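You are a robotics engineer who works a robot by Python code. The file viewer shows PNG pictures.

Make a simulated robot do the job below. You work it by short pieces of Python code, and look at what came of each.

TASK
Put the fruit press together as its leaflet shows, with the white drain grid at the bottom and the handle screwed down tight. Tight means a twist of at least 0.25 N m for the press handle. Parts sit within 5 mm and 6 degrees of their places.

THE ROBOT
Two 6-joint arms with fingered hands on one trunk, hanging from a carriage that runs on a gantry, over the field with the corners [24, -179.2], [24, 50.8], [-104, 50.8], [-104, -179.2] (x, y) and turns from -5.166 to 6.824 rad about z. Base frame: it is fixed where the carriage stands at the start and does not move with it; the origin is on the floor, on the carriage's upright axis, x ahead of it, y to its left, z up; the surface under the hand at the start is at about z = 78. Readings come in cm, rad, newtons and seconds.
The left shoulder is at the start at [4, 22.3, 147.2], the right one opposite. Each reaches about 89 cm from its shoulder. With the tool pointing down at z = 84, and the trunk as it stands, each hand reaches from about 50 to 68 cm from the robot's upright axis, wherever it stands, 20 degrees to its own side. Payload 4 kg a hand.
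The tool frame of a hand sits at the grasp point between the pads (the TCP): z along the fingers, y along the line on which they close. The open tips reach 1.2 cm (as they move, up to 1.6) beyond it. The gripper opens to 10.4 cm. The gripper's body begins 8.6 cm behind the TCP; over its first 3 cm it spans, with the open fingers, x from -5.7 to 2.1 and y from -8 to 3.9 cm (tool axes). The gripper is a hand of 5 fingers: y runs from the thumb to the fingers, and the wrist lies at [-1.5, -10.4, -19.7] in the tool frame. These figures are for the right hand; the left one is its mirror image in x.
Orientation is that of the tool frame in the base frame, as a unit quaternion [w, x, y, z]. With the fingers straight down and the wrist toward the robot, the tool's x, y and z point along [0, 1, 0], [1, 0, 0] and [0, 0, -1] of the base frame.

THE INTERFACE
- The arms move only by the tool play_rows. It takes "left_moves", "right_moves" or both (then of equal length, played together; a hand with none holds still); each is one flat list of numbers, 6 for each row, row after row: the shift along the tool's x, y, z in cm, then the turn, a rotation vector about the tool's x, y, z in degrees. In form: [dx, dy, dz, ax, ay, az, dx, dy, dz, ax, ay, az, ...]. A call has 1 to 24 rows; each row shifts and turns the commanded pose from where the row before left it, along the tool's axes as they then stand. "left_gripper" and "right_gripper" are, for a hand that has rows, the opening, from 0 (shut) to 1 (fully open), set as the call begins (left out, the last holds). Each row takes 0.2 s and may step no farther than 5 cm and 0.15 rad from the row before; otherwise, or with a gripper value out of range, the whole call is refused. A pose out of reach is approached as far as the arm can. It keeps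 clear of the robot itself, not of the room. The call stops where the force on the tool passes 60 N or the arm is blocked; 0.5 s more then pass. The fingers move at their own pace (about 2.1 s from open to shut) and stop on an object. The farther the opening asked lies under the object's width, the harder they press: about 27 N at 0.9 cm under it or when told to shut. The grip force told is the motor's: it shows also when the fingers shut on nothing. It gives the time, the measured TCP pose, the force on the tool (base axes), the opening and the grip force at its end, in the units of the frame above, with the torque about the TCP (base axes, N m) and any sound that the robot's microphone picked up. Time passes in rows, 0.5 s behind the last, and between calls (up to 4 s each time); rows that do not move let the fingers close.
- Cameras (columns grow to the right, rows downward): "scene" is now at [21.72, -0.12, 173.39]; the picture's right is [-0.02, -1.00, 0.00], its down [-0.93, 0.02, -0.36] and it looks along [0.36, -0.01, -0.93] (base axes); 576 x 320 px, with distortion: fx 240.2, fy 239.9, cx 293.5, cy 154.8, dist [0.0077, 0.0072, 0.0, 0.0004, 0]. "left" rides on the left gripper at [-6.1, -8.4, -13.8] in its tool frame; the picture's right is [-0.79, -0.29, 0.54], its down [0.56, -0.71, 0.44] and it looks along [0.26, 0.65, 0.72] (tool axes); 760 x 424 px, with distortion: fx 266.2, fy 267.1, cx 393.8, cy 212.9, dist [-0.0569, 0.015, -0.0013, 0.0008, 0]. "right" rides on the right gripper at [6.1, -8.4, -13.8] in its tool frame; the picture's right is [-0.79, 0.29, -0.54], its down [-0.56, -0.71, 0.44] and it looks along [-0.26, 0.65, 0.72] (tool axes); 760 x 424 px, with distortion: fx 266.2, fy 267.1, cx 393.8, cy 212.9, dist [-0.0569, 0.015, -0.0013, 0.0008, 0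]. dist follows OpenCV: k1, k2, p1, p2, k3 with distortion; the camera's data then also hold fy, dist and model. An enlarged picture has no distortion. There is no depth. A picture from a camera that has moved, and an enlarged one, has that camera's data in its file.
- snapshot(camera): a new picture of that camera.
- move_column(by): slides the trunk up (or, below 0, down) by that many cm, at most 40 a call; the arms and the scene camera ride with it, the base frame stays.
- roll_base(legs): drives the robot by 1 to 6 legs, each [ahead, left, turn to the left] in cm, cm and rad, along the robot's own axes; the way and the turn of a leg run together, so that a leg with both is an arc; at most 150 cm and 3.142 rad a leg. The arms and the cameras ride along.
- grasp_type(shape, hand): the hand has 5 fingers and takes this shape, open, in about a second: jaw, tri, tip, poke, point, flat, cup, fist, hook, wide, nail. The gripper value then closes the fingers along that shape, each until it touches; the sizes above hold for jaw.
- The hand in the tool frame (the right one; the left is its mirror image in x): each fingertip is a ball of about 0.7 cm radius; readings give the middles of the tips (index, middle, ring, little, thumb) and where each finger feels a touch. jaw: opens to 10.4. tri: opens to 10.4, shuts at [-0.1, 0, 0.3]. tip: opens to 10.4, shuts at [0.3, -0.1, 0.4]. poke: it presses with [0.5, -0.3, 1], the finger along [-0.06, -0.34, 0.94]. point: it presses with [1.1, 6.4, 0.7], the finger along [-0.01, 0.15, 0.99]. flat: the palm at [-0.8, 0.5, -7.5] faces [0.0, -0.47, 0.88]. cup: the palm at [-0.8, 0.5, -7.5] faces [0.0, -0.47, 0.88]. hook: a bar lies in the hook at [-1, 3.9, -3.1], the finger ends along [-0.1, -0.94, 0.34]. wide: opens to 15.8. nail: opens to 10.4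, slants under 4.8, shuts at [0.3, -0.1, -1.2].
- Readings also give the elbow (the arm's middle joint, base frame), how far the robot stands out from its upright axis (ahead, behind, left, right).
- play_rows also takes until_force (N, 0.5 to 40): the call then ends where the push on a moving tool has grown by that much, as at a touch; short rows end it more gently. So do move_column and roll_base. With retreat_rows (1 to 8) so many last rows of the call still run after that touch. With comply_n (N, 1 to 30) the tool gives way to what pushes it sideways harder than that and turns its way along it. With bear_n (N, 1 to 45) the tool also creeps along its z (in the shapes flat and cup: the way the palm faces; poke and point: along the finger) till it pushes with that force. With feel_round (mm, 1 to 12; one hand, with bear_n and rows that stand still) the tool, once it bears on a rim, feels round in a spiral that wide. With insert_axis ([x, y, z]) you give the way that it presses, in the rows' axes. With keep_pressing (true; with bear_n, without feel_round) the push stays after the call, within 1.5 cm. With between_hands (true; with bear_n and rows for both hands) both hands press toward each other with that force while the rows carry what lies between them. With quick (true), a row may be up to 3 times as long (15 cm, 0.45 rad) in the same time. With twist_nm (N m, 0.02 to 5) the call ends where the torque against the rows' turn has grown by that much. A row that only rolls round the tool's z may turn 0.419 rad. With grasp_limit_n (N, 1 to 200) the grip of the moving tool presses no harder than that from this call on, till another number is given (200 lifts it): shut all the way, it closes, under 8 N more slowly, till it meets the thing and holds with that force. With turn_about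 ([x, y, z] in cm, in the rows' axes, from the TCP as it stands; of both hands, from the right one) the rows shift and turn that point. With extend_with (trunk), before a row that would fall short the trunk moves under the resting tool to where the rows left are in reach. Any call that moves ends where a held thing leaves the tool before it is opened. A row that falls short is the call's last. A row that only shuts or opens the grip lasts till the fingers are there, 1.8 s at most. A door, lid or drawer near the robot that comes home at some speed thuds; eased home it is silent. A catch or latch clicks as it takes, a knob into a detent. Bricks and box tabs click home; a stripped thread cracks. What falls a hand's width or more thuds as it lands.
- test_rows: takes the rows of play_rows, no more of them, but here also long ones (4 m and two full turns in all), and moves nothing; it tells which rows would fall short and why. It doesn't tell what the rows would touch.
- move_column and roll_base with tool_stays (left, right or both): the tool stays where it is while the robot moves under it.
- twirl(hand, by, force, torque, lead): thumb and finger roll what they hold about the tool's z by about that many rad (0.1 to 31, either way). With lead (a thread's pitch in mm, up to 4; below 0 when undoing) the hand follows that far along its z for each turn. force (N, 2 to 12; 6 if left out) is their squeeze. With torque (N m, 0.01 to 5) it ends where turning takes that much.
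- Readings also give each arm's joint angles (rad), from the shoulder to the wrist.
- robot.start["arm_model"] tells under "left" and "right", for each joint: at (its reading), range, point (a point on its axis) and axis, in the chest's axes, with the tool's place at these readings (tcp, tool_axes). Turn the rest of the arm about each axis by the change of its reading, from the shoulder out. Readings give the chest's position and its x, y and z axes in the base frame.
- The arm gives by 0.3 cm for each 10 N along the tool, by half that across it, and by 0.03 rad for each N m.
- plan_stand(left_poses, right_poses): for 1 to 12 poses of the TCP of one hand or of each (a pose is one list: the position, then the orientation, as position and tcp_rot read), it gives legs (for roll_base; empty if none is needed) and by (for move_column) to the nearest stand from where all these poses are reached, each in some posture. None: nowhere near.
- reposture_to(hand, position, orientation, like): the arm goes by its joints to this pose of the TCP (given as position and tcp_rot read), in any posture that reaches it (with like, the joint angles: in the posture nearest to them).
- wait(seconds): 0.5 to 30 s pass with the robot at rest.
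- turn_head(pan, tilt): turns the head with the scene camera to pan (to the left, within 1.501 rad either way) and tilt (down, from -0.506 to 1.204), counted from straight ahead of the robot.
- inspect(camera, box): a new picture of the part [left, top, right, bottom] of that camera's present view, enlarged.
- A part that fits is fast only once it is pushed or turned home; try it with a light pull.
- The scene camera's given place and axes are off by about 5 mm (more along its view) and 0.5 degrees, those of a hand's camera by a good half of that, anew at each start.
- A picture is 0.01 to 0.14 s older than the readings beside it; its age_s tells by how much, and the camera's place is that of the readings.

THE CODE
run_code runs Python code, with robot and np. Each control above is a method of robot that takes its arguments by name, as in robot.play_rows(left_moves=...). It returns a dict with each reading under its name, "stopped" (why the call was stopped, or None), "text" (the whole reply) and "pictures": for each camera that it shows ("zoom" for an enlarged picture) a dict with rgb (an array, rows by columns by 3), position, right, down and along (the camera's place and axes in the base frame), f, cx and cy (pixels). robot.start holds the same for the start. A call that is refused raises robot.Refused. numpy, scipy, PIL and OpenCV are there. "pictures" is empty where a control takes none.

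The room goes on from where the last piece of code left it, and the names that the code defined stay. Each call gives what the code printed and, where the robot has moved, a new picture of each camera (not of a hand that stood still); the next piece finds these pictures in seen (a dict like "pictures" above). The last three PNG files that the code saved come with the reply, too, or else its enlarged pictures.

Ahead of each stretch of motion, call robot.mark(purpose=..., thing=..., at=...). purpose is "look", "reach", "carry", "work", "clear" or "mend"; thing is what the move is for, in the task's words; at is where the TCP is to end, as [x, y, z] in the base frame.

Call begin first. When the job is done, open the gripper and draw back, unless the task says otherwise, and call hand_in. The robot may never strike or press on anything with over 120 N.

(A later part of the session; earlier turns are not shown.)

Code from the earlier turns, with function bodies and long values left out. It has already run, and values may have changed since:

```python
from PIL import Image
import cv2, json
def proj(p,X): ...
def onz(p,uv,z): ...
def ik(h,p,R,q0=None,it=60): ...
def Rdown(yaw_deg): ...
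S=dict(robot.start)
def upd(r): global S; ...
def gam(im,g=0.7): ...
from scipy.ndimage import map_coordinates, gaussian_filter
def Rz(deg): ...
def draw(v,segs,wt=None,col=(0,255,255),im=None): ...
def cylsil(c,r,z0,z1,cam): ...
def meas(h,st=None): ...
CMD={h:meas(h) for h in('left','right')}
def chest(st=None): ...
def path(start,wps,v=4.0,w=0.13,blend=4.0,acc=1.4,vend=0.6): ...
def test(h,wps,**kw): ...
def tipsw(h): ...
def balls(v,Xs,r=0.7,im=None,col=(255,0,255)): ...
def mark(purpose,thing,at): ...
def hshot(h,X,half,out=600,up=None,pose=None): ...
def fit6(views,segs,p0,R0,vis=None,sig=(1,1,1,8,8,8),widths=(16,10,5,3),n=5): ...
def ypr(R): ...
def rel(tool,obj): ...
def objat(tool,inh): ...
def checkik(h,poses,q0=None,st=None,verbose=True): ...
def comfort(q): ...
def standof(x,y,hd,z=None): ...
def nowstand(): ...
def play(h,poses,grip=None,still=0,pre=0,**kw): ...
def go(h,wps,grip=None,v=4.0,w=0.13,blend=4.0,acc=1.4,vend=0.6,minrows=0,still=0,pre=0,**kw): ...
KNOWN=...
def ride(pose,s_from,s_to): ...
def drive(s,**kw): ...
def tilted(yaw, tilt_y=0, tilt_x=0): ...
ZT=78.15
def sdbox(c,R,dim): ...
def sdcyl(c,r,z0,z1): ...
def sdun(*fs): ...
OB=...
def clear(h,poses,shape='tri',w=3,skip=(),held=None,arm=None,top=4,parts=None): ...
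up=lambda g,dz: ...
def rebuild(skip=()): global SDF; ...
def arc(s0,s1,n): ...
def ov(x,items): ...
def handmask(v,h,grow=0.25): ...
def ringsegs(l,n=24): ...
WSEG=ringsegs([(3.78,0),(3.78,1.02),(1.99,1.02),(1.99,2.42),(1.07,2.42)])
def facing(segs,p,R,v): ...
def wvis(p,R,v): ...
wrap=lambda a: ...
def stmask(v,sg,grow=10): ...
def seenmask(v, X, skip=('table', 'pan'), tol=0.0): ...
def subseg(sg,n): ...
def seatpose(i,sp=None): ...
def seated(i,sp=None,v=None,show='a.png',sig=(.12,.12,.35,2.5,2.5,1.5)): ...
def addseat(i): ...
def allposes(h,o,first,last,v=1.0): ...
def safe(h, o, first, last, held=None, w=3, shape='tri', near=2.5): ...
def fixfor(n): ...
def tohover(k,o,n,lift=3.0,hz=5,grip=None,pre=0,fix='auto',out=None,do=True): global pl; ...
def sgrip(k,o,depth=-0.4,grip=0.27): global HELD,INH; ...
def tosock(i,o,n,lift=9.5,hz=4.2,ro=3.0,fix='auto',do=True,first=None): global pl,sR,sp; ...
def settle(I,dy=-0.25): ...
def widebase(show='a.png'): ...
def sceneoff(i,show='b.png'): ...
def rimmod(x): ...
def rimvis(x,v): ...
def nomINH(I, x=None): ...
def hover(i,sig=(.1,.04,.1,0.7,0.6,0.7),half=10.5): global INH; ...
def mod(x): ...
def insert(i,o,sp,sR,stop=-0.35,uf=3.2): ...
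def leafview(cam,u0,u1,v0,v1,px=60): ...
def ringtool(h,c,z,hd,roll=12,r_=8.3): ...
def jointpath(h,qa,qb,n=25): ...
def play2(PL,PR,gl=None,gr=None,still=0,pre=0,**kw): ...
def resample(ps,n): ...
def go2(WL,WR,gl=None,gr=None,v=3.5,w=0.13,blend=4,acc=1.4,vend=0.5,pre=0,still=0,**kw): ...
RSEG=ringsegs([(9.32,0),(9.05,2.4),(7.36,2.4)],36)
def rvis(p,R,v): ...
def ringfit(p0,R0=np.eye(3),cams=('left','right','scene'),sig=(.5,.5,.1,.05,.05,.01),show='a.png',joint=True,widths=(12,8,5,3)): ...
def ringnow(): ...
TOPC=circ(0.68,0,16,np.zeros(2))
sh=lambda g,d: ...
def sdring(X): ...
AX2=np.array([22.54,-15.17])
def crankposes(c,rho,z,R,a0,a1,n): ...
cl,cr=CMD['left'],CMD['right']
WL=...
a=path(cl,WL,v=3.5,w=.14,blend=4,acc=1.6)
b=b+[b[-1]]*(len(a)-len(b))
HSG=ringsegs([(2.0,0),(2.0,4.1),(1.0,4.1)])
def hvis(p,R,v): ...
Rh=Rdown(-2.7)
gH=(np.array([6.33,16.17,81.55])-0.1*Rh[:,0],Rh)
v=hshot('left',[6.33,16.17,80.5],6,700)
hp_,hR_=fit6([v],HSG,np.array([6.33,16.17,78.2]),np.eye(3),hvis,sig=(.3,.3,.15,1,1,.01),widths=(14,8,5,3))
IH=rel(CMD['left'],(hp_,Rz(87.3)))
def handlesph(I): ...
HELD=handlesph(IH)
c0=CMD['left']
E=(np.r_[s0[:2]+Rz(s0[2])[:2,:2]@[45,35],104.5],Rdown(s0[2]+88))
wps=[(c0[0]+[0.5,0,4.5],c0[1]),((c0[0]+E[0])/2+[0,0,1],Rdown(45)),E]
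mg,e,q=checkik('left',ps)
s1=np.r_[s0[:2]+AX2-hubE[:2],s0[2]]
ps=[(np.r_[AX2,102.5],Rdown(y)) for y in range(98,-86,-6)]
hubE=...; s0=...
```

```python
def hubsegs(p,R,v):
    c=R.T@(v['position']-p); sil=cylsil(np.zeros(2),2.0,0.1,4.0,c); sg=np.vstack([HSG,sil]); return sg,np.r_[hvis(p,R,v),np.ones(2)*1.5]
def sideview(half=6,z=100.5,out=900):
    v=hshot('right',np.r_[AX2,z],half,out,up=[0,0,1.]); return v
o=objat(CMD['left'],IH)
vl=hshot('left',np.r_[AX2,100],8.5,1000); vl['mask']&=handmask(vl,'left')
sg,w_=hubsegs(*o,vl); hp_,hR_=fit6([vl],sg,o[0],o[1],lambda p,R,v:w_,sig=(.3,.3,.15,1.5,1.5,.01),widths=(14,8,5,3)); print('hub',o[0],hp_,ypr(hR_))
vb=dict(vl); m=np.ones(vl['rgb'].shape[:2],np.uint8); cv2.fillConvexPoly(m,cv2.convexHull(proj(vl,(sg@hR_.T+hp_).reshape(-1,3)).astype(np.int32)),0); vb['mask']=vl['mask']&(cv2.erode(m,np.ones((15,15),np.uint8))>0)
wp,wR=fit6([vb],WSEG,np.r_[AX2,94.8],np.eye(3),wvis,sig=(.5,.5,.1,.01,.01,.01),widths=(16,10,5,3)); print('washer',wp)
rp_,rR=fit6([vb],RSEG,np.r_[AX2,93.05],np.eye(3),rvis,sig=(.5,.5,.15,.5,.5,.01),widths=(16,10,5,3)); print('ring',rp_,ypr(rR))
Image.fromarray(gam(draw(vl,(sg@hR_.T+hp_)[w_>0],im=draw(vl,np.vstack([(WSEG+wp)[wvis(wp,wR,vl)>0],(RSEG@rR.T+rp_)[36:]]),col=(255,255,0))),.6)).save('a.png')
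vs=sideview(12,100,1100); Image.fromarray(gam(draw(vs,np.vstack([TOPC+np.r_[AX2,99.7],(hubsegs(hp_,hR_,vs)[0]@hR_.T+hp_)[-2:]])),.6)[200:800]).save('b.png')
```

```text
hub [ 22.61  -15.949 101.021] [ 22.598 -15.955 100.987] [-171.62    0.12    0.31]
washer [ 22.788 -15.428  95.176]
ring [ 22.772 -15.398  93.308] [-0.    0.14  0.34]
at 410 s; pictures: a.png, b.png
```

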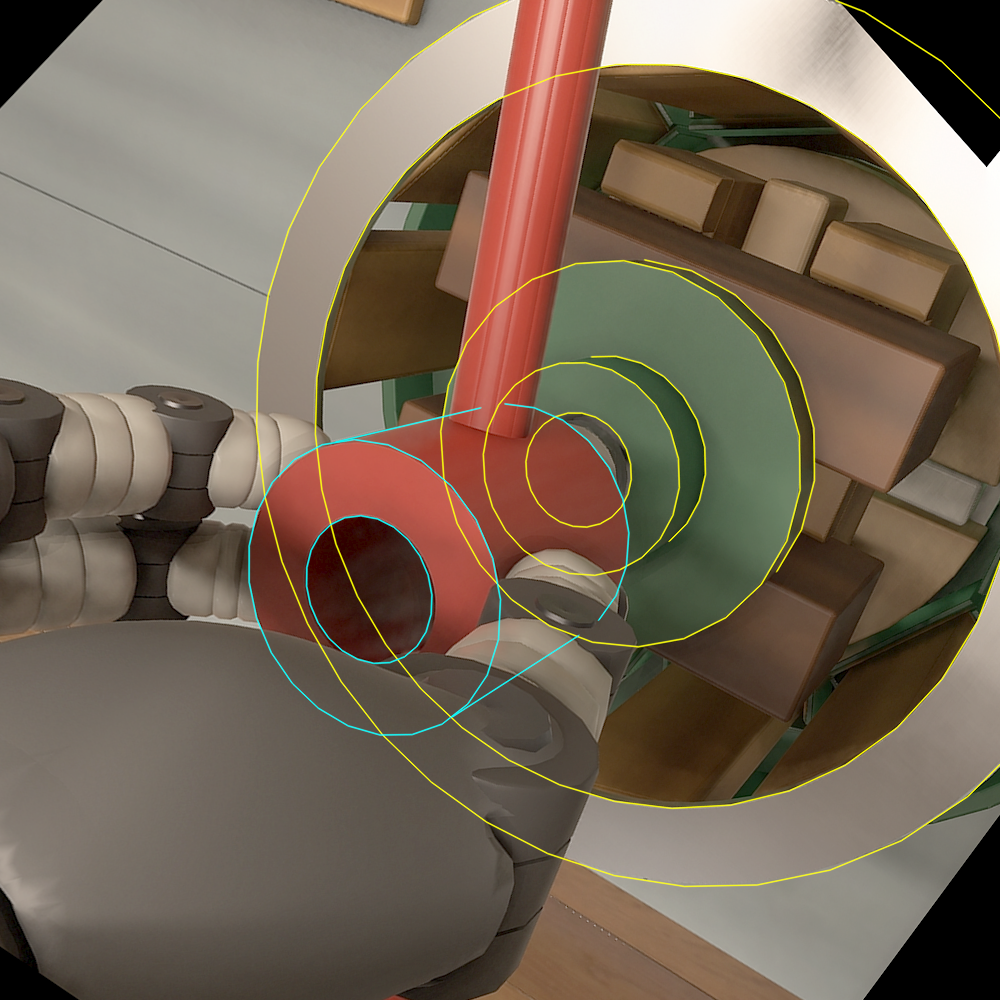

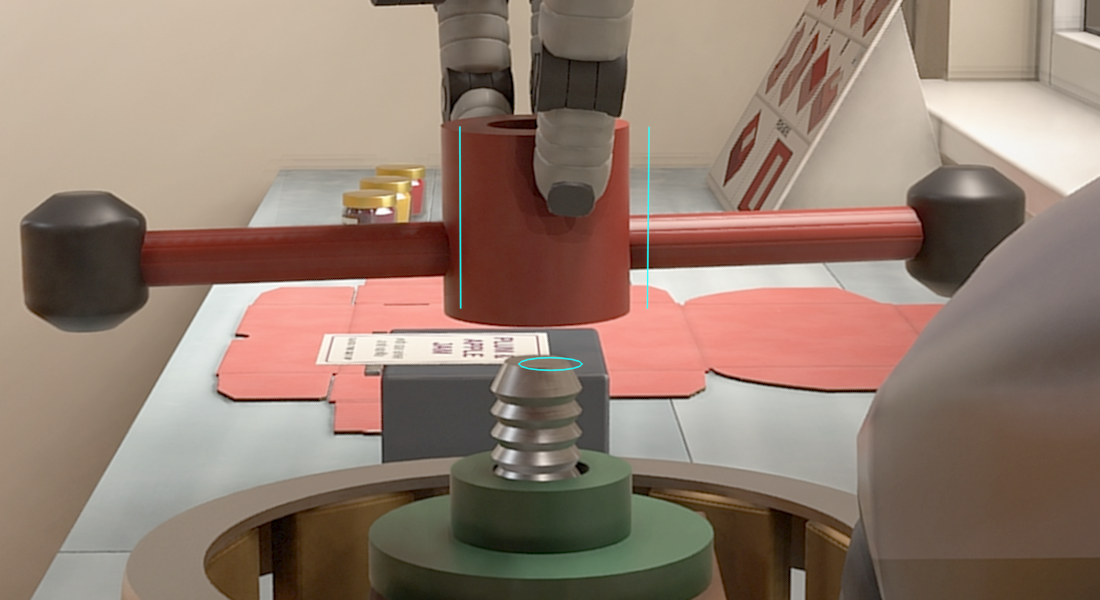

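```python
IH=rel(CMD['left'],(hp_,Rz(ypr(hR_)[0]))); c0=CMD['left']; d=np.array([0.0,0.6,0])
mark('carry','press handle',c0[0]+d+[0,0,-2])
r=go('left',[(c0[0]+d+[0,0,-0.6],c0[1]),(c0[0]+d+[0,0,-3.2],c0[1])],v=0.45,blend=0.5,vend=0.3,until_force=5)
def side(name='b.png',half=12):
    vs=sideview(half,100,1100); Image.fromarray(gam(vs['rgb'],.6)[250:800]).save(name); return vs
vs=side(); print(objat(meas('left'),IH)[0])
```

```text
[l t=412.3] p=[ 22.68 -15.2  102.79] err=[-0.21  0.21  1.53] rot=[-0.07  0.17  0.15] yaw=98.5 F=[1.7, 1.7, -3.4] T=[0.02, -0.05, 0.0] w=2.85 gf=27.3 STOP: STOP  7 (left hand): the force on the tool changed by as much as was asked touch [[-0.64, 1.79, 0.36], [0.86, 1.97, 0.43], None, None, [0.0, -1.78, 0.25]]
[ 22.373 -15.154  99.318]
at 412 s; pictures: scene, left, b.png
```

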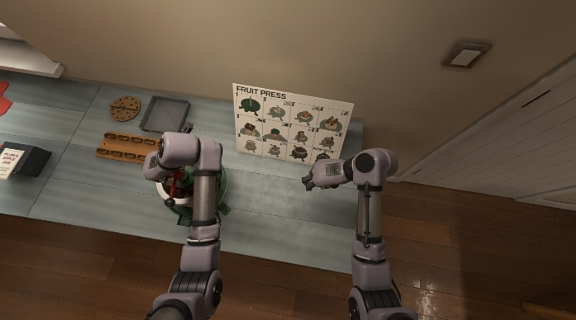

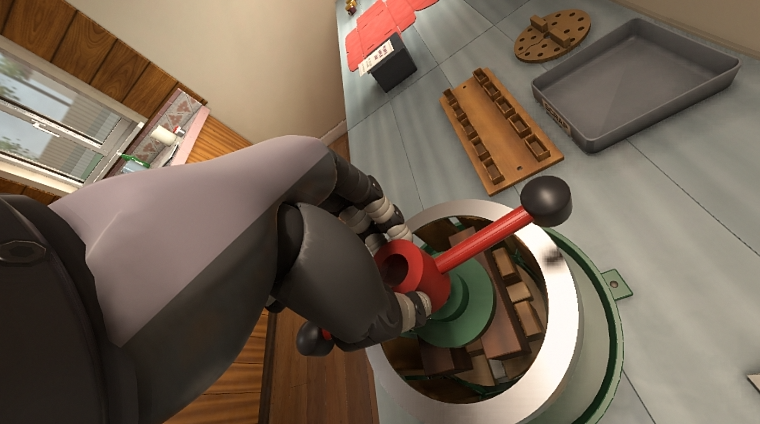

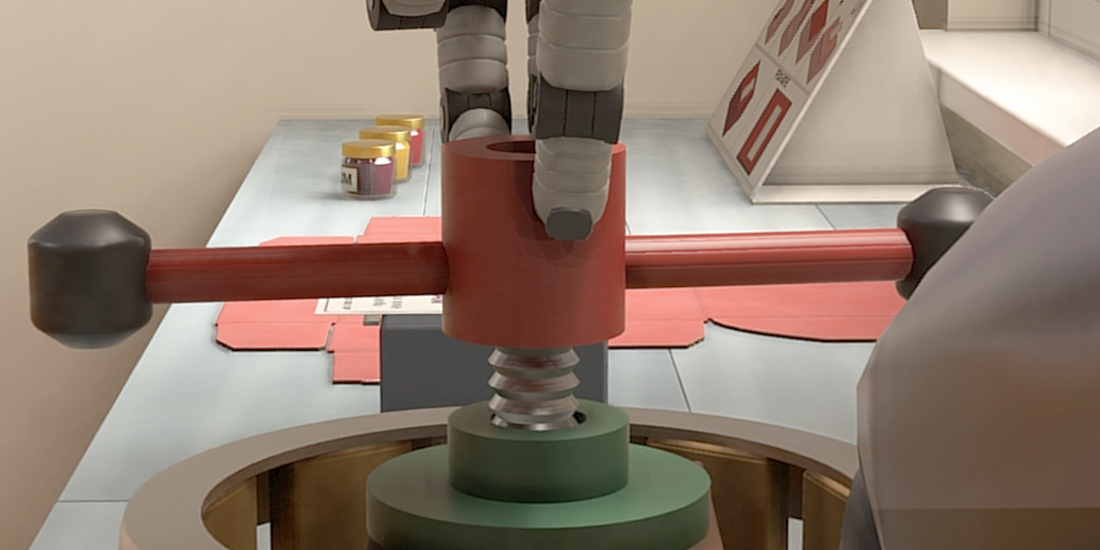

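```python
def turnposes(g,c,ang,n):
    t=np.linspace(0,1,n+1)[1:]; t=np.interp(t,[0,1/n,1-1/n,1],[0,0.5/(n-1),1-0.5/(n-1),1]); c=np.r_[c[:2],0]
    return [(c+Rz(ang*u)@(g[0]-c),Rz(ang*u)@g[1]) for u in t]
c0=CMD['left']; hub=objat(c0,IH)[0]+[0.03,0,0]; ps=turnposes(c0,hub,-180,23); checkik('left',ps)
def gapview(vs):
    hb=objat(CMD['left'],IH)[0]; return hb
mark('work','press handle',ps[-1][0]-[0,0,0.25])
r=play('left',ps,bear_n=2,twist_nm=0.3)
print([l for l in r['text'].split('\n') if l.split(':')[0] not in KNOWN]); vs=side(); print(objat(meas('left'),IH)[0],ypr(objat(meas('left'),IH)[1]))
```

```text
ik: margin 0.20 err 0.00 maxstep 0.16 [ 0.26  0.56  0.    1.6   1.22 -1.81 -1.41]
[l t=417.4] p=[ 22.17 -15.05 102.65] err=[ 0.04  0.06 -0.14] rot=[-0.19 -0.47  0.11] yaw=-81.4 F=[1.3, 1.4, -3.4] T=[-0.04, 0.02, 0.01] w=2.78 gf=27.4 touch [[-0.63, 1.88, 0.36], [0.94, 1.82, 0.4], None, None, [0.1, -1.8, 0.33]]
['left_touch: [[-0.63, 1.88, 0.36], [0.94, 1.82, 0.4], -, -, [0.1, -1.8, 0.33]]']
[ 22.506 -15.107  99.18 ] [ 8.64 -0.64  0.12]
at 417 s; pictures: scene, left, b.png
```

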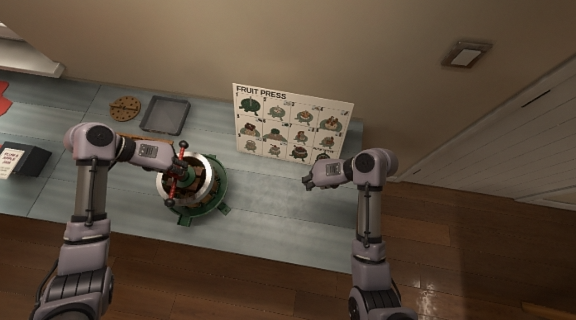

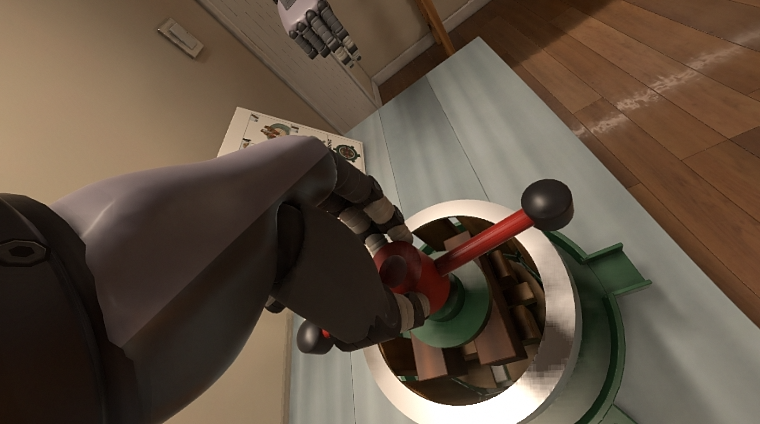

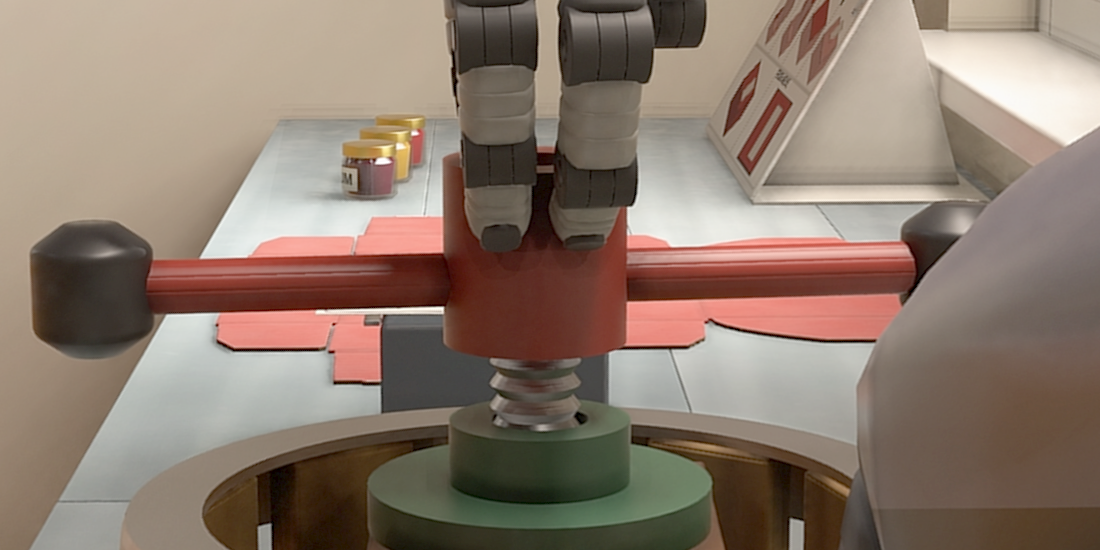

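```python
c0=CMD['left']; mark('work','press handle',c0[0])
r=play('left',[up(c0,0.1*k) for k in range(1,6)],until_force=6)
vs2=side('b.png'); print(S['left_position'],S['left_contact_force'])
def hubedge(vs):
    im=vs['rgb'].astype(float); col=im[:,515:555].mean(1); red=col[:,0]-(col[:,1]+col[:,2])/2; y=np.arange(540,700); g=np.gradient(gaussian_filter(red,1))[540:700]; i=g.argmin(); w=np.clip(-g[i-3:i+4],0,None); return float((y[i-3:i+4]*w).sum()/w.sum())
print(hubedge(vs),hubedge(vs2))
```

```text
[l t=418.8] p=[ 22.16 -15.07 102.67] err=[-0.01 -0.02 -0.48] rot=[0.1  0.12 0.23] yaw=-81.2 F=[1.1, 0.8, -5.8] T=[-0.01, 0.0, 0.08] w=2.7 gf=26.9 STOP: STOP  5 (left hand): the force on the tool changed by as much as was asked touch [[-0.56, 1.81, 0.43], [0.88, 1.85, 0.35], None, None, [0.14, -1.92, 0.24]]
[22.16, -15.07, 102.67] [1.1, 0.8, -5.8]
609.8746798086684 610.0338422742708
at 419 s; pictures: scene, b.png
```

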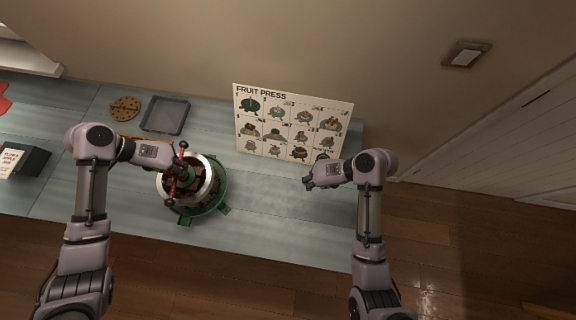

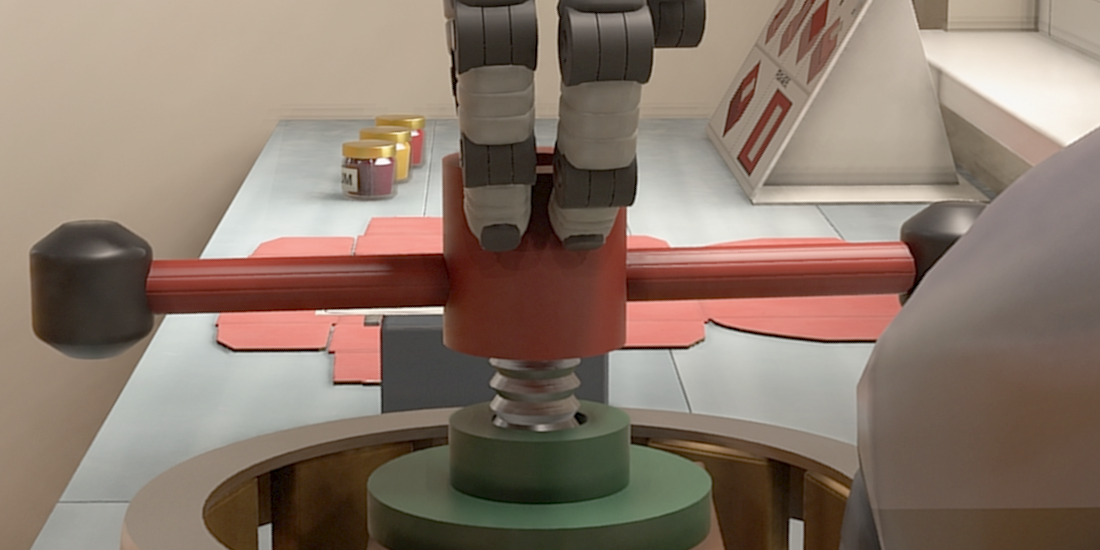

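```python
OB['handle']=sdun([sdcyl(AX2,2.0,98.8,102.95),sdbox(np.r_[AX2,100.9],Rz(8.6),[21.8,2.7,2.9])]); 
c0=CMD['left']; st=chest()
for yaw in(-75,-60,-45):
    R=tilted(yaw,0,-20); q=np.array(S['left_joint angles']); m=9
    for p,_ in crankposes(AX2,5.6,100.7,R,-80,-440,13)+crankposes(AX2,6.6,99.1,R,-80,-440,13)+crankposes(AX2,5.6,105,R,-80,-80,1):
        q,e,mg=ik('left',st[1].T@(p-st[0]),st[1].T@R,q); m=min(m,comfort(q) if e<.1 else -3)
    print(yaw,round(m,2),q.round(2))
RK=tilted(-62,0,-20); gK=crankposes(AX2,5.6,104.3,RK,-110,-110,1)[0]; print(gK[0])
wps=[up(c0,2.6),gK]; ps=path(c0,wps,v=1,w=.05,blend=2); checkik('left',ps); print(clear('left',ps,'tri',5.0,arm=(st,np.array(S['left_joint angles']))),[clear('left',[g],'tri',5.0)[0] for g in ps[::2]])
```

```text
-75 -3 [ 0.32  0.38  0.    1.79  0.75 -2.01 -1.24]
-60 0.32 [ 0.24  0.43  0.    1.88  0.77 -1.94 -0.96]
-45 0.66 [ 0.17  0.46  0.    1.97  0.74 -1.87 -0.68]
[ 18.817 -14.689 106.455]
ik: margin 0.12 err 0.00 maxstep 0.05 [ 0.15  0.51  0.    1.96  0.84 -1.89 -0.94]
Traceback (most recent call last):
  File "code201", line 9, in <module>
    wps=[up(c0,2.6),gK]; ps=path(c0,wps,v=1,w=.05,blend=2); checkik('left',ps); print(clear('left',ps,'tri',5.0,arm=(st,np.array(S['left_joint angles']))),[clear('left',[g],'tri',5.0)[0] for g in ps[::2]])
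                                                                                      ~~~~~^^^^^^^^^^^^^^^^^^^^^^^^^^^^^^^^^^^^^^^^^^^^^^^^^^^^^^^^^^^^^^^
  File "code77", line 63, in clear
    d=f(X)-r; j=d.argmin()
      ~^^^
  File "code77", line 17, in <lambda>
    def sdun(*fs): return lambda X: np.min([f(X) for f in fs],0)
                                            ~^^^
TypeError: 'list' object is not callable
at 419 s; pictures: none, as the robot has not moved
```

```python
OB['handle']=sdun(sdcyl(AX2,2.0,98.8,102.95),sdbox(np.r_[AX2,100.9],Rz(8.6),[21.8,2.7,2.9]))
for yaw in(-40,-25,-10):
    R=tilted(yaw,0,-20); q=np.array(S['left_joint angles']); m=9
    for p,_ in crankposes(AX2,5.6,100.7,R,-80,-440,13)+crankposes(AX2,6.6,99.1,R,-80,-440,13)+crankposes(AX2,5.6,104,R,-80,-80,1):
        q,e,mg=ik('left',st[1].T@(p-st[0]),st[1].T@R,q); m=min(m,comfort(q) if e<.1 else -3)
    print(yaw,round(m,2),q.round(2))
RK=tilted(-35,0,-20); gK=crankposes(AX2,5.6,104.3,RK,-70,-70,1)[0]; print(gK[0])
wps=[up(c0,2.8),gK]; ps=path(c0,wps,v=1,w=.05,blend=2); mg,e,_=checkik('left',ps); cl=[clear('left',[g],'tri',5.0)[0][1][0] for g in ps]; print(cl,clear('left',[gK],'tri',10.4))
if e<.1 and min(cl)>0.1:
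    mark('reach','press handle',crankposes(AX2,5.6,100.7,RK,-130,-130,1)[0][0])
    r=go('left',wps,grip=0.5,pre=3,v=2.5,w=.14,blend=2)
    r=upd(robot.grasp_type(shape='point',hand='left')); print(r['stopped'],S['left_fingertips'],S['left_width'],S['left_contact_force'])
    vs=sideview(12,104,1000); Image.fromarray(gam(balls(vs,tipsw('left')),.6)).save('b.png')
```

```text
-40 0.85 [ 0.13  0.44  0.    1.98  0.7  -1.83 -0.61]
-25 1.0 [ 0.07  0.42  0.    2.05  0.6  -1.8  -0.35]
-10 0.96 [ 0.03  0.36  0.    2.11  0.46 -1.81 -0.13]
[ 20.237 -16.136 106.455]
ik: margin 0.18 err 0.00 maxstep 0.05 [ 0.15  0.43  0.    1.97  0.66 -1.83 -0.54]
[0.43, 0.99, 1.66, 1.69, 1.67, 1.65, 1.62, 1.6, 1.57, 1.54, 1.5, 1.47, 1.44, 1.42, 1.39, 1.37, 1.36, 1.35, 1.35, 1.35] [('handle', (1.82, 'middle', 0)), ('rod', (4.72, 'middle', 0)), ('washer', (6.54, 'middle', 0)), ('ring', (8.14, 'index', 0))]
[l t=422.7] p=[ 20.02 -16.15 106.45] err=[-0.22 -0.01 -0.  ] rot=[-0.31  0.09 -0.05] yaw=-35.2 F=[-1.3, 0.1, 0.2] T=[0.0, -0.03, -0.02] w=5.19 gf=0.1 
None [[-1.22, 6.82, -0.24], [0.99, -0.8, -5.23], [2.61, -1.08, -5.88], [4.26, -1.12, -5.97], [-1.99, 4.01, -2.27]] 0.0 [0.0, 0.6, -0.4]
at 424 s; pictures: scene, left, b.png
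```

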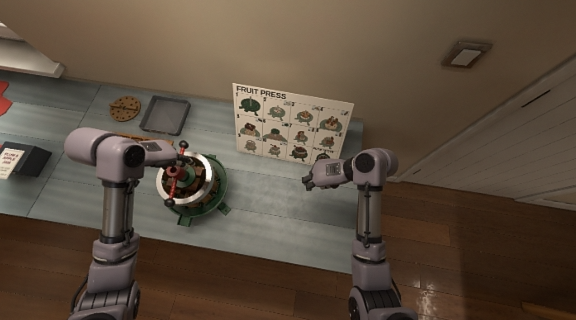

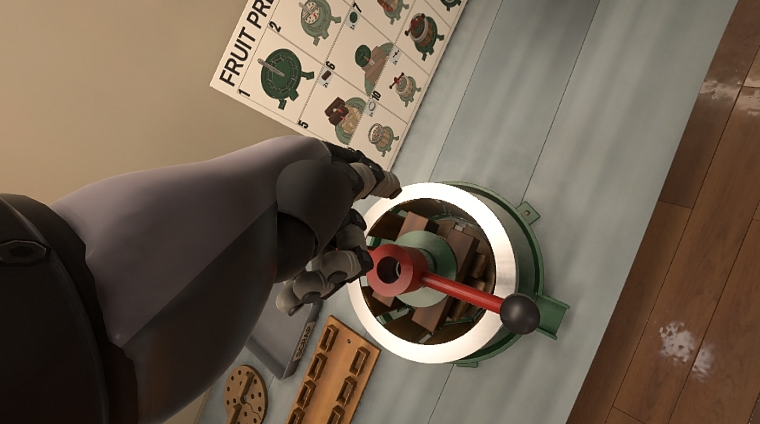

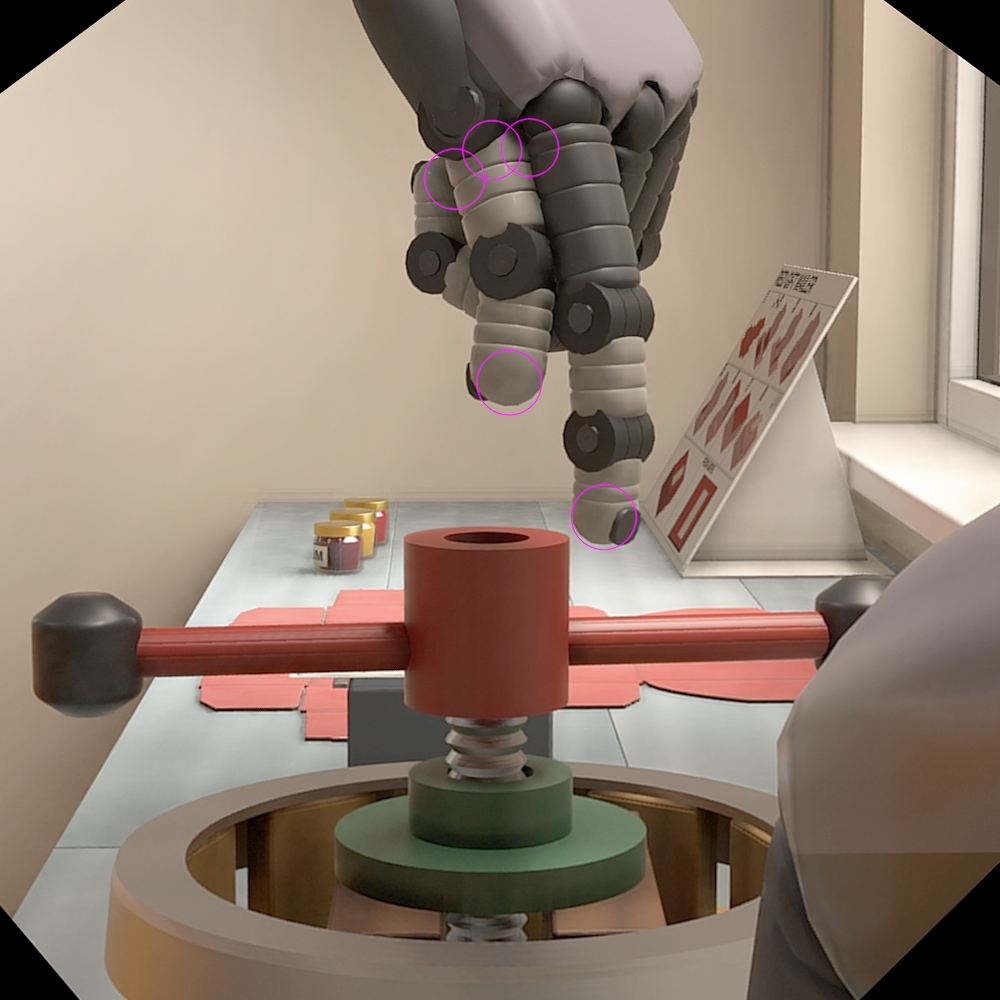

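```python
TIP_L=np.array([-1.2,6.8,-0.24])
def sidemeas(show='b.png'):
    v=sideview(12,100,1100); im=v['rgb'].astype(float); u=v['position'][:2]-AX2; u/=np.linalg.norm(u); x0=int(proj(v,np.r_[AX2,99])[0])-15
    col=im[:,x0-12:x0+12].mean(1); red=np.clip((col[:,0]-col[:,1])/(col.sum(1)+10),0,None); grn=np.clip((col[:,1]-col[:,0])/(col.sum(1)+10),0,None)
    ys=np.flatnonzero(red[400:760]>0.12)+400; yb=ys.max()+0.5; zz=np.linspace(94,104,1001); yy=proj(v,np.c_[np.tile(AX2+2*u,(1001,1)),zz])[:,1]
    zb=np.interp(yb,yy[::-1],zz[::-1]); print('hub bottom z %.2f (px %.1f)'%(zb,yb))
    if show: Image.fromarray(gam(v['rgb'],.6)[250:800]).save(show)
    return zb,v
zb0,v=sidemeas(None)
u=v['position'][:2]-AX2; u/=np.linalg.norm(u); print([ (z,proj(v,np.r_[AX2+2*u,z])[1].round(1)) for z in(97.0,97.2,97.4)])
ZW=zb0-1.53; zarm=97.2+1.53+1.5; print(zb0,ZW)
def fingerpose(a,rho,z): return (np.r_[AX2+rho*np.array([np.cos(np.radians(a)),np.sin(np.radians(a))]),z]-RK@TIP_L,RK)
A0=-160.0
zf=lambda a: zarm-0.1-0.5*max(0,(A0-a))/360
steps=[8,17,22,20,13,10,14,20,26]+[29]*12+[24,15,7]; ang=-70-np.cumsum(steps); zs=[103.8,102.6,101.2,100.3]+[zf(a) for a in ang[4:]]; rh=[5.7,5.9,6.1]+[6.3]*21
ps=[fingerpose(a,r_,z) for a,r_,z in zip(ang,rh,zs)]; print(ang[-1],len(ps)); mg,e,_=checkik('left',ps)
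print(test('left',ps) if 'test' in globals() and False else '')
if e<.1 and mg>.1:
    mark('work','press handle',ps[-1][0]); r=play('left',ps); AF=ang[-1]
    zb,v=sidemeas(); print('turned',(zb0-zb)/0.5*360,'expected',A0-AF)
```

```text
hub bottom z 97.64 (px 677.5)
[(97.0, np.float64(706.6)), (97.2, np.float64(697.5)), (97.4, np.float64(688.4))]
97.63764009123732 96.10764009123731
-614 24
ik: margin 0.21 err 0.01 maxstep 0.16 [ 0.02  0.77  0.    1.74  0.96 -1.48 -0.67]

[l t=429.5] p=[ 16.42  -4.43 101.74] err=[ 0.23 -0.01  0.14] rot=[ 0.18  0.11 -0.22] yaw=-35.2 F=[1.1, -0.5, 0.5] T=[-0.03, 0.01, 0.0] w=0.0 gf=0.0 
hub bottom z 96.94 (px 709.5)
turned 505.2332943865895 expected 454.0
at 430 s; pictures: scene, left, b.png
```

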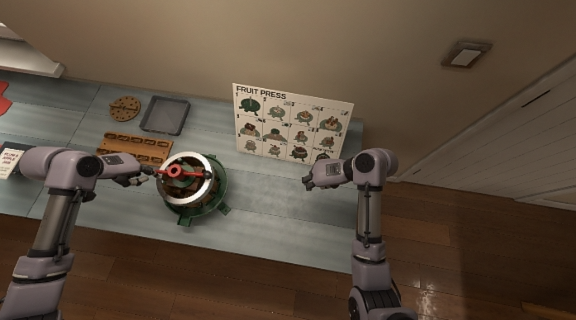

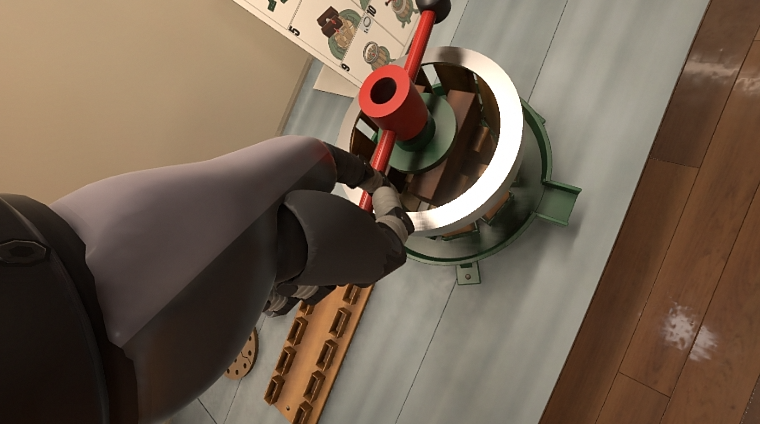

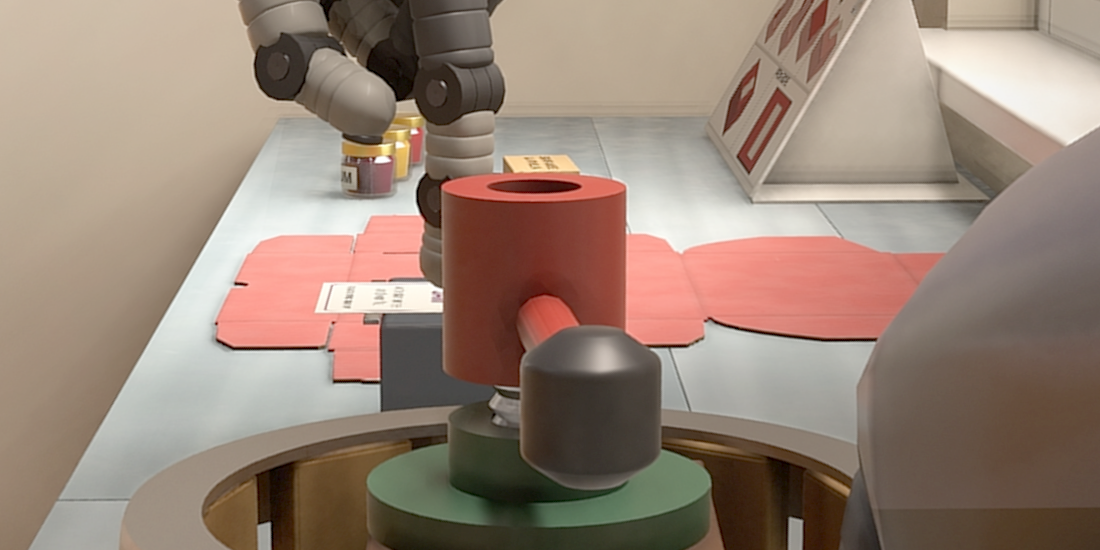

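```python
steps=[7,14,21,27]+[28]*15+[25,17,9]; print(sum(steps),len(steps)); ang=AF-np.cumsum(steps)
ps=[fingerpose(a,6.3,zf(a)) for a in ang]; mg,e,_=checkik('left',ps); print(zf(ang[-1]))
if e<.1 and mg>.1:
    mark('work','press handle',ps[-1][0]); r=play('left',ps); AF=ang[-1]
    v=sideview(5,98,900); Image.fromarray(gam(v['rgb'],.6)).save('b.png'); print(AF,[(z,proj(v,np.r_[AX2+2*u,z])[1].round(1)) for z in(97.2,97.4)])
```

```text
540 22
ik: margin 0.29 err 0.01 maxstep 0.16 [ 0.08  0.36  0.    1.88  0.58 -1.7  -0.63]
98.74944444444445
[l t=434.4] p=[ 19.7  -16.61 100.76] err=[ 0.04 -0.08 -0.09] rot=[ 0.44  0.11 -0.26] yaw=-35.1 F=[1.1, 0.1, -0.4] T=[-0.01, -0.01, 0.02] w=0.0 gf=0.0 touch [[-1.49, 5.77, -0.2], None, None, None, None]
-1154 [(97.2, np.float64(564.9)), (97.4, np.float64(546.9))]
at 434 s; pictures: scene, left, b.png
```

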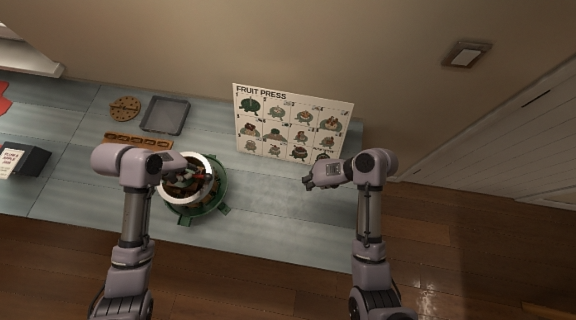

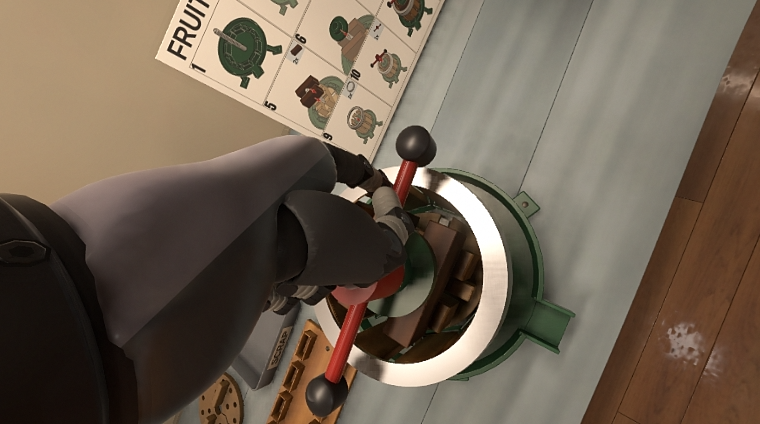

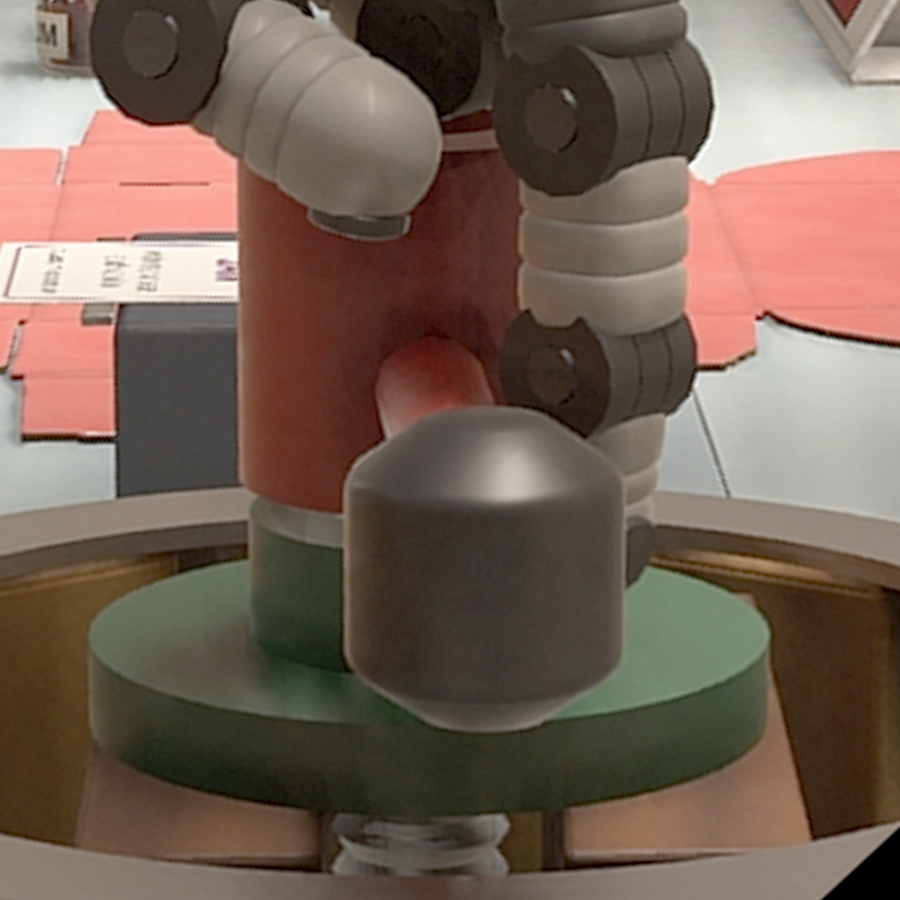

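```python
steps=[7,14,21,26,28,28,27,23,18,12,6]; print(sum(steps)); ang=AF-np.cumsum(steps)
zf=lambda a: 98.85-0.5*(-1154-a)/360
ps=[fingerpose(a,6.4,zf(a)) for a in ang]; mg,e,_=checkik('left',ps)
if e<.1 and mg>.1:
    mark('work','press handle',ps[-1][0]); r=play('left',ps); AF=ang[-1]
    v=sideview(5,98,900); Image.fromarray(gam(v['rgb'],.6)[250:]).save('b.png'); print(AF,wrap(AF),S['left_fingertips'])
```

```text
210
ik: margin 0.30 err 0.00 maxstep 0.15 [ 0.16  0.65  0.    1.6   0.86 -1.54 -0.76]
[l t=437.0] p=[ 19.45  -4.28 100.46] err=[-0.03 -0.02 -0.2 ] rot=[-0.12  0.21 -0.17] yaw=-35.2 F=[-0.7, 0.3, -0.1] T=[-0.02, 0.01, 0.01] w=0.0 gf=0.1 touch [[-0.77, 7.05, -0.41], None, None, None, None]
-1364 76 [[-1.18, 6.41, -0.03], [0.99, -0.79, -5.77], [2.64, -1.06, -6.3], [4.17, -1.16, -6.74], [-1.69, 3.03, -2.71]]
at 437 s; pictures: scene, left, b.png
```

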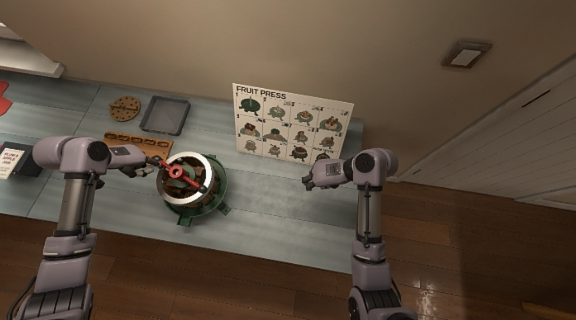

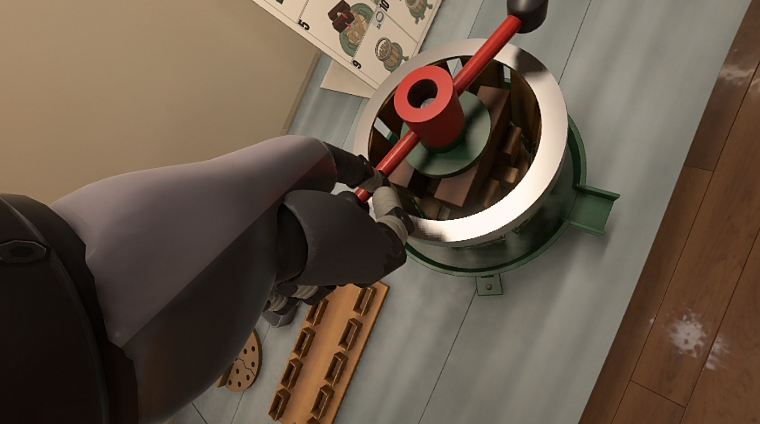

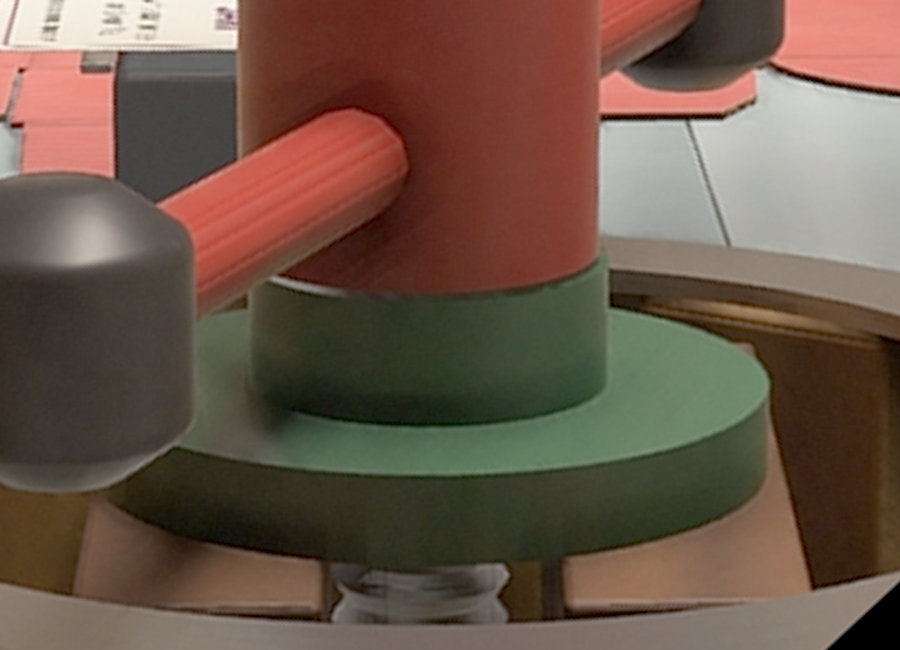

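```python
ang=AF-4.0*np.arange(1,25); ps=[fingerpose(a,6.5,98.62) for a in ang]; mg,e,_=checkik('left',ps)
mark('work','press handle',ps[12][0]); r=play('left',ps,until_force=5)
def twist(F=None):
    F=np.array(S['left_contact_force'] if F is None else F); p,R=meas('left'); t=S.get('left_touch',[None])[0]; tip=p+R@np.array(S['left_fingertips'][0]); d=tip[:2]-AX2
    print('finger at %.1f deg, rho %.2f'%(np.degrees(np.arctan2(d[1],d[0])),np.linalg.norm(d)),'F',F,'twist %.3f'%((d[0]*F[1]-d[1]*F[0])/100),'by torque %.3f'%(S['left_torque'][2]+((p[:2]-AX2)[0]*F[1]-(p[:2]-AX2)[1]*F[0])/100),S['left_fingertips'][0],t)
    return np.degrees(np.arctan2(d[1],d[0]))
a_now=twist(); print([l for l in r['text'].split('\n') if l.split(':')[0] not in KNOWN])
v=sideview(5,98,900); Image.fromarray(gam(v['rgb'],.6)[250:]).save('b.png')
```

```text
ik: margin 0.34 err 0.01 maxstep 0.01 [ 0.25  0.38  0.    1.65  0.59 -1.67 -0.72]
[l t=442.2] p=[ 24.35 -11.54 100.8 ] err=[0.32 1.16 0.08] rot=[ 0.46 -0.09  0.24] yaw=-34.6 F=[-1.1, 1.9, -0.5] T=[0.05, 0.0, 0.08] w=0.0 gf=0.0 STOP: STOP  24 (left hand): the force on the tool changed by as much as was asked touch [[-1.83, 6.82, -0.23], None, None, None, None]
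finger at -7.5 deg, rho 6.31 F [-1.1  1.9 -0.5] twist 0.110 by torque 0.154 [-1.14, 6.53, -0.19] [-1.83, 6.82, -0.23]
['left_touch: [[-1.83, 6.82, -0.23], -, -, -, -]', "stopped in row 24 (left hand): the force on the tool changed by as much as was asked; the commanded pose now lies on the row's line, as far along as the tool got"]
at 442 s; pictures: scene, left, b.png
```

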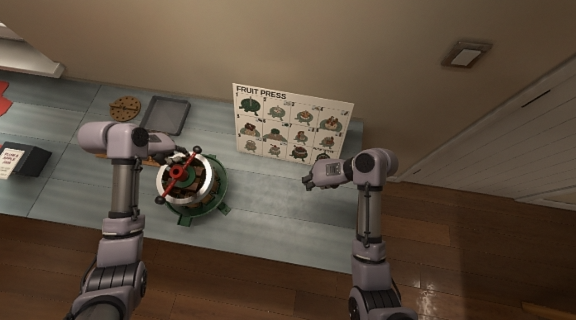

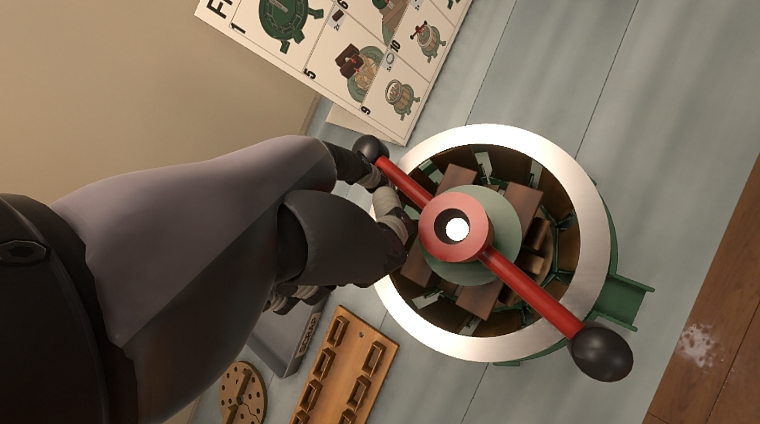

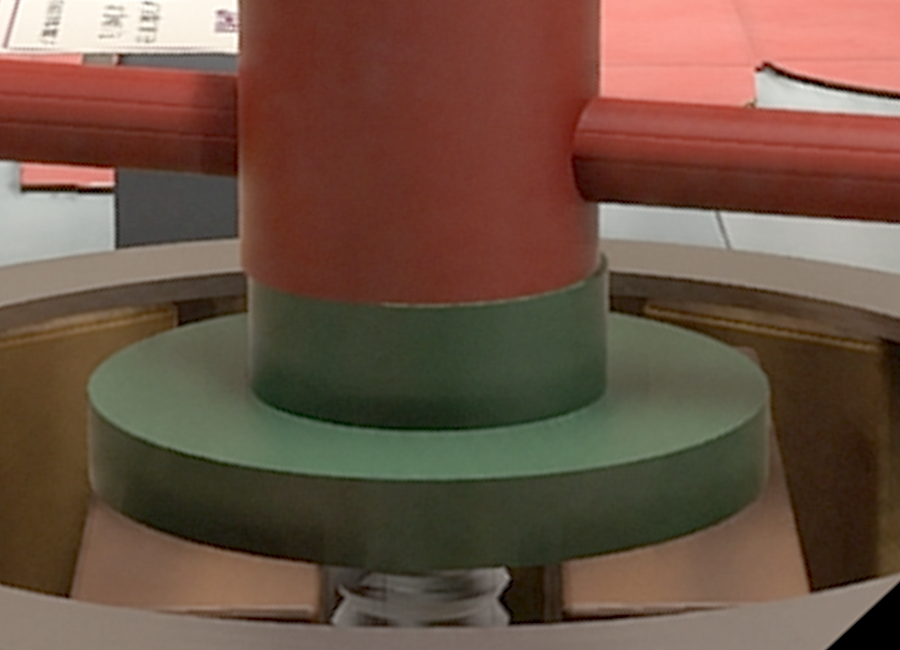

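```python
def advance(da,n,**kw):
    g=CMD['left']; tip=g[0]+g[1]@TIP_L; c=np.r_[AX2,0]
    ps=[(g[0]+(c+Rz(-da*k/n)@(tip-c))-tip,g[1]) for k in range(1,n+1)]
    return play('left',ps,**kw)
mark('work','press handle',CMD['left'][0]+[-0.1,-0.9,0])
r=advance(8,6,still=3,until_force=6.5)
print(r.get('left_mean force')); twist(r.get('left_mean force')); print([l for l in r['text'].split('\n') if l.split(':')[0] not in KNOWN])
```

```text
[l t=444.2] p=[ 24.39 -12.05 100.84] err=[0.25 0.38 0.04] rot=[-0.04 -0.29  0.76] yaw=-33.8 F=[1.1, 1.0, -0.1] T=[0.02, -0.01, 0.07] w=9.61 gf=0.1 STOP: STOP  7 (left hand): the force on the tool changed by as much as was asked touch [[-1.82, 6.53, 0.0], None, None, None, None]
None
finger at -9.2 deg, rho 6.30 F [ 1.1  1.  -0.1] twist 0.073 by torque 0.054 [-1.0, 6.27, -0.11] [-1.82, 6.53, 0.0]
['left_touch: [[-1.82, 6.53, 0.0], -, -, -, -]', "stopped in row 7 (left hand): the force on the tool changed by as much as was asked; the commanded pose now lies on the row's line, as far along as the tool got"]
at 444 s; pictures: scene, left
```

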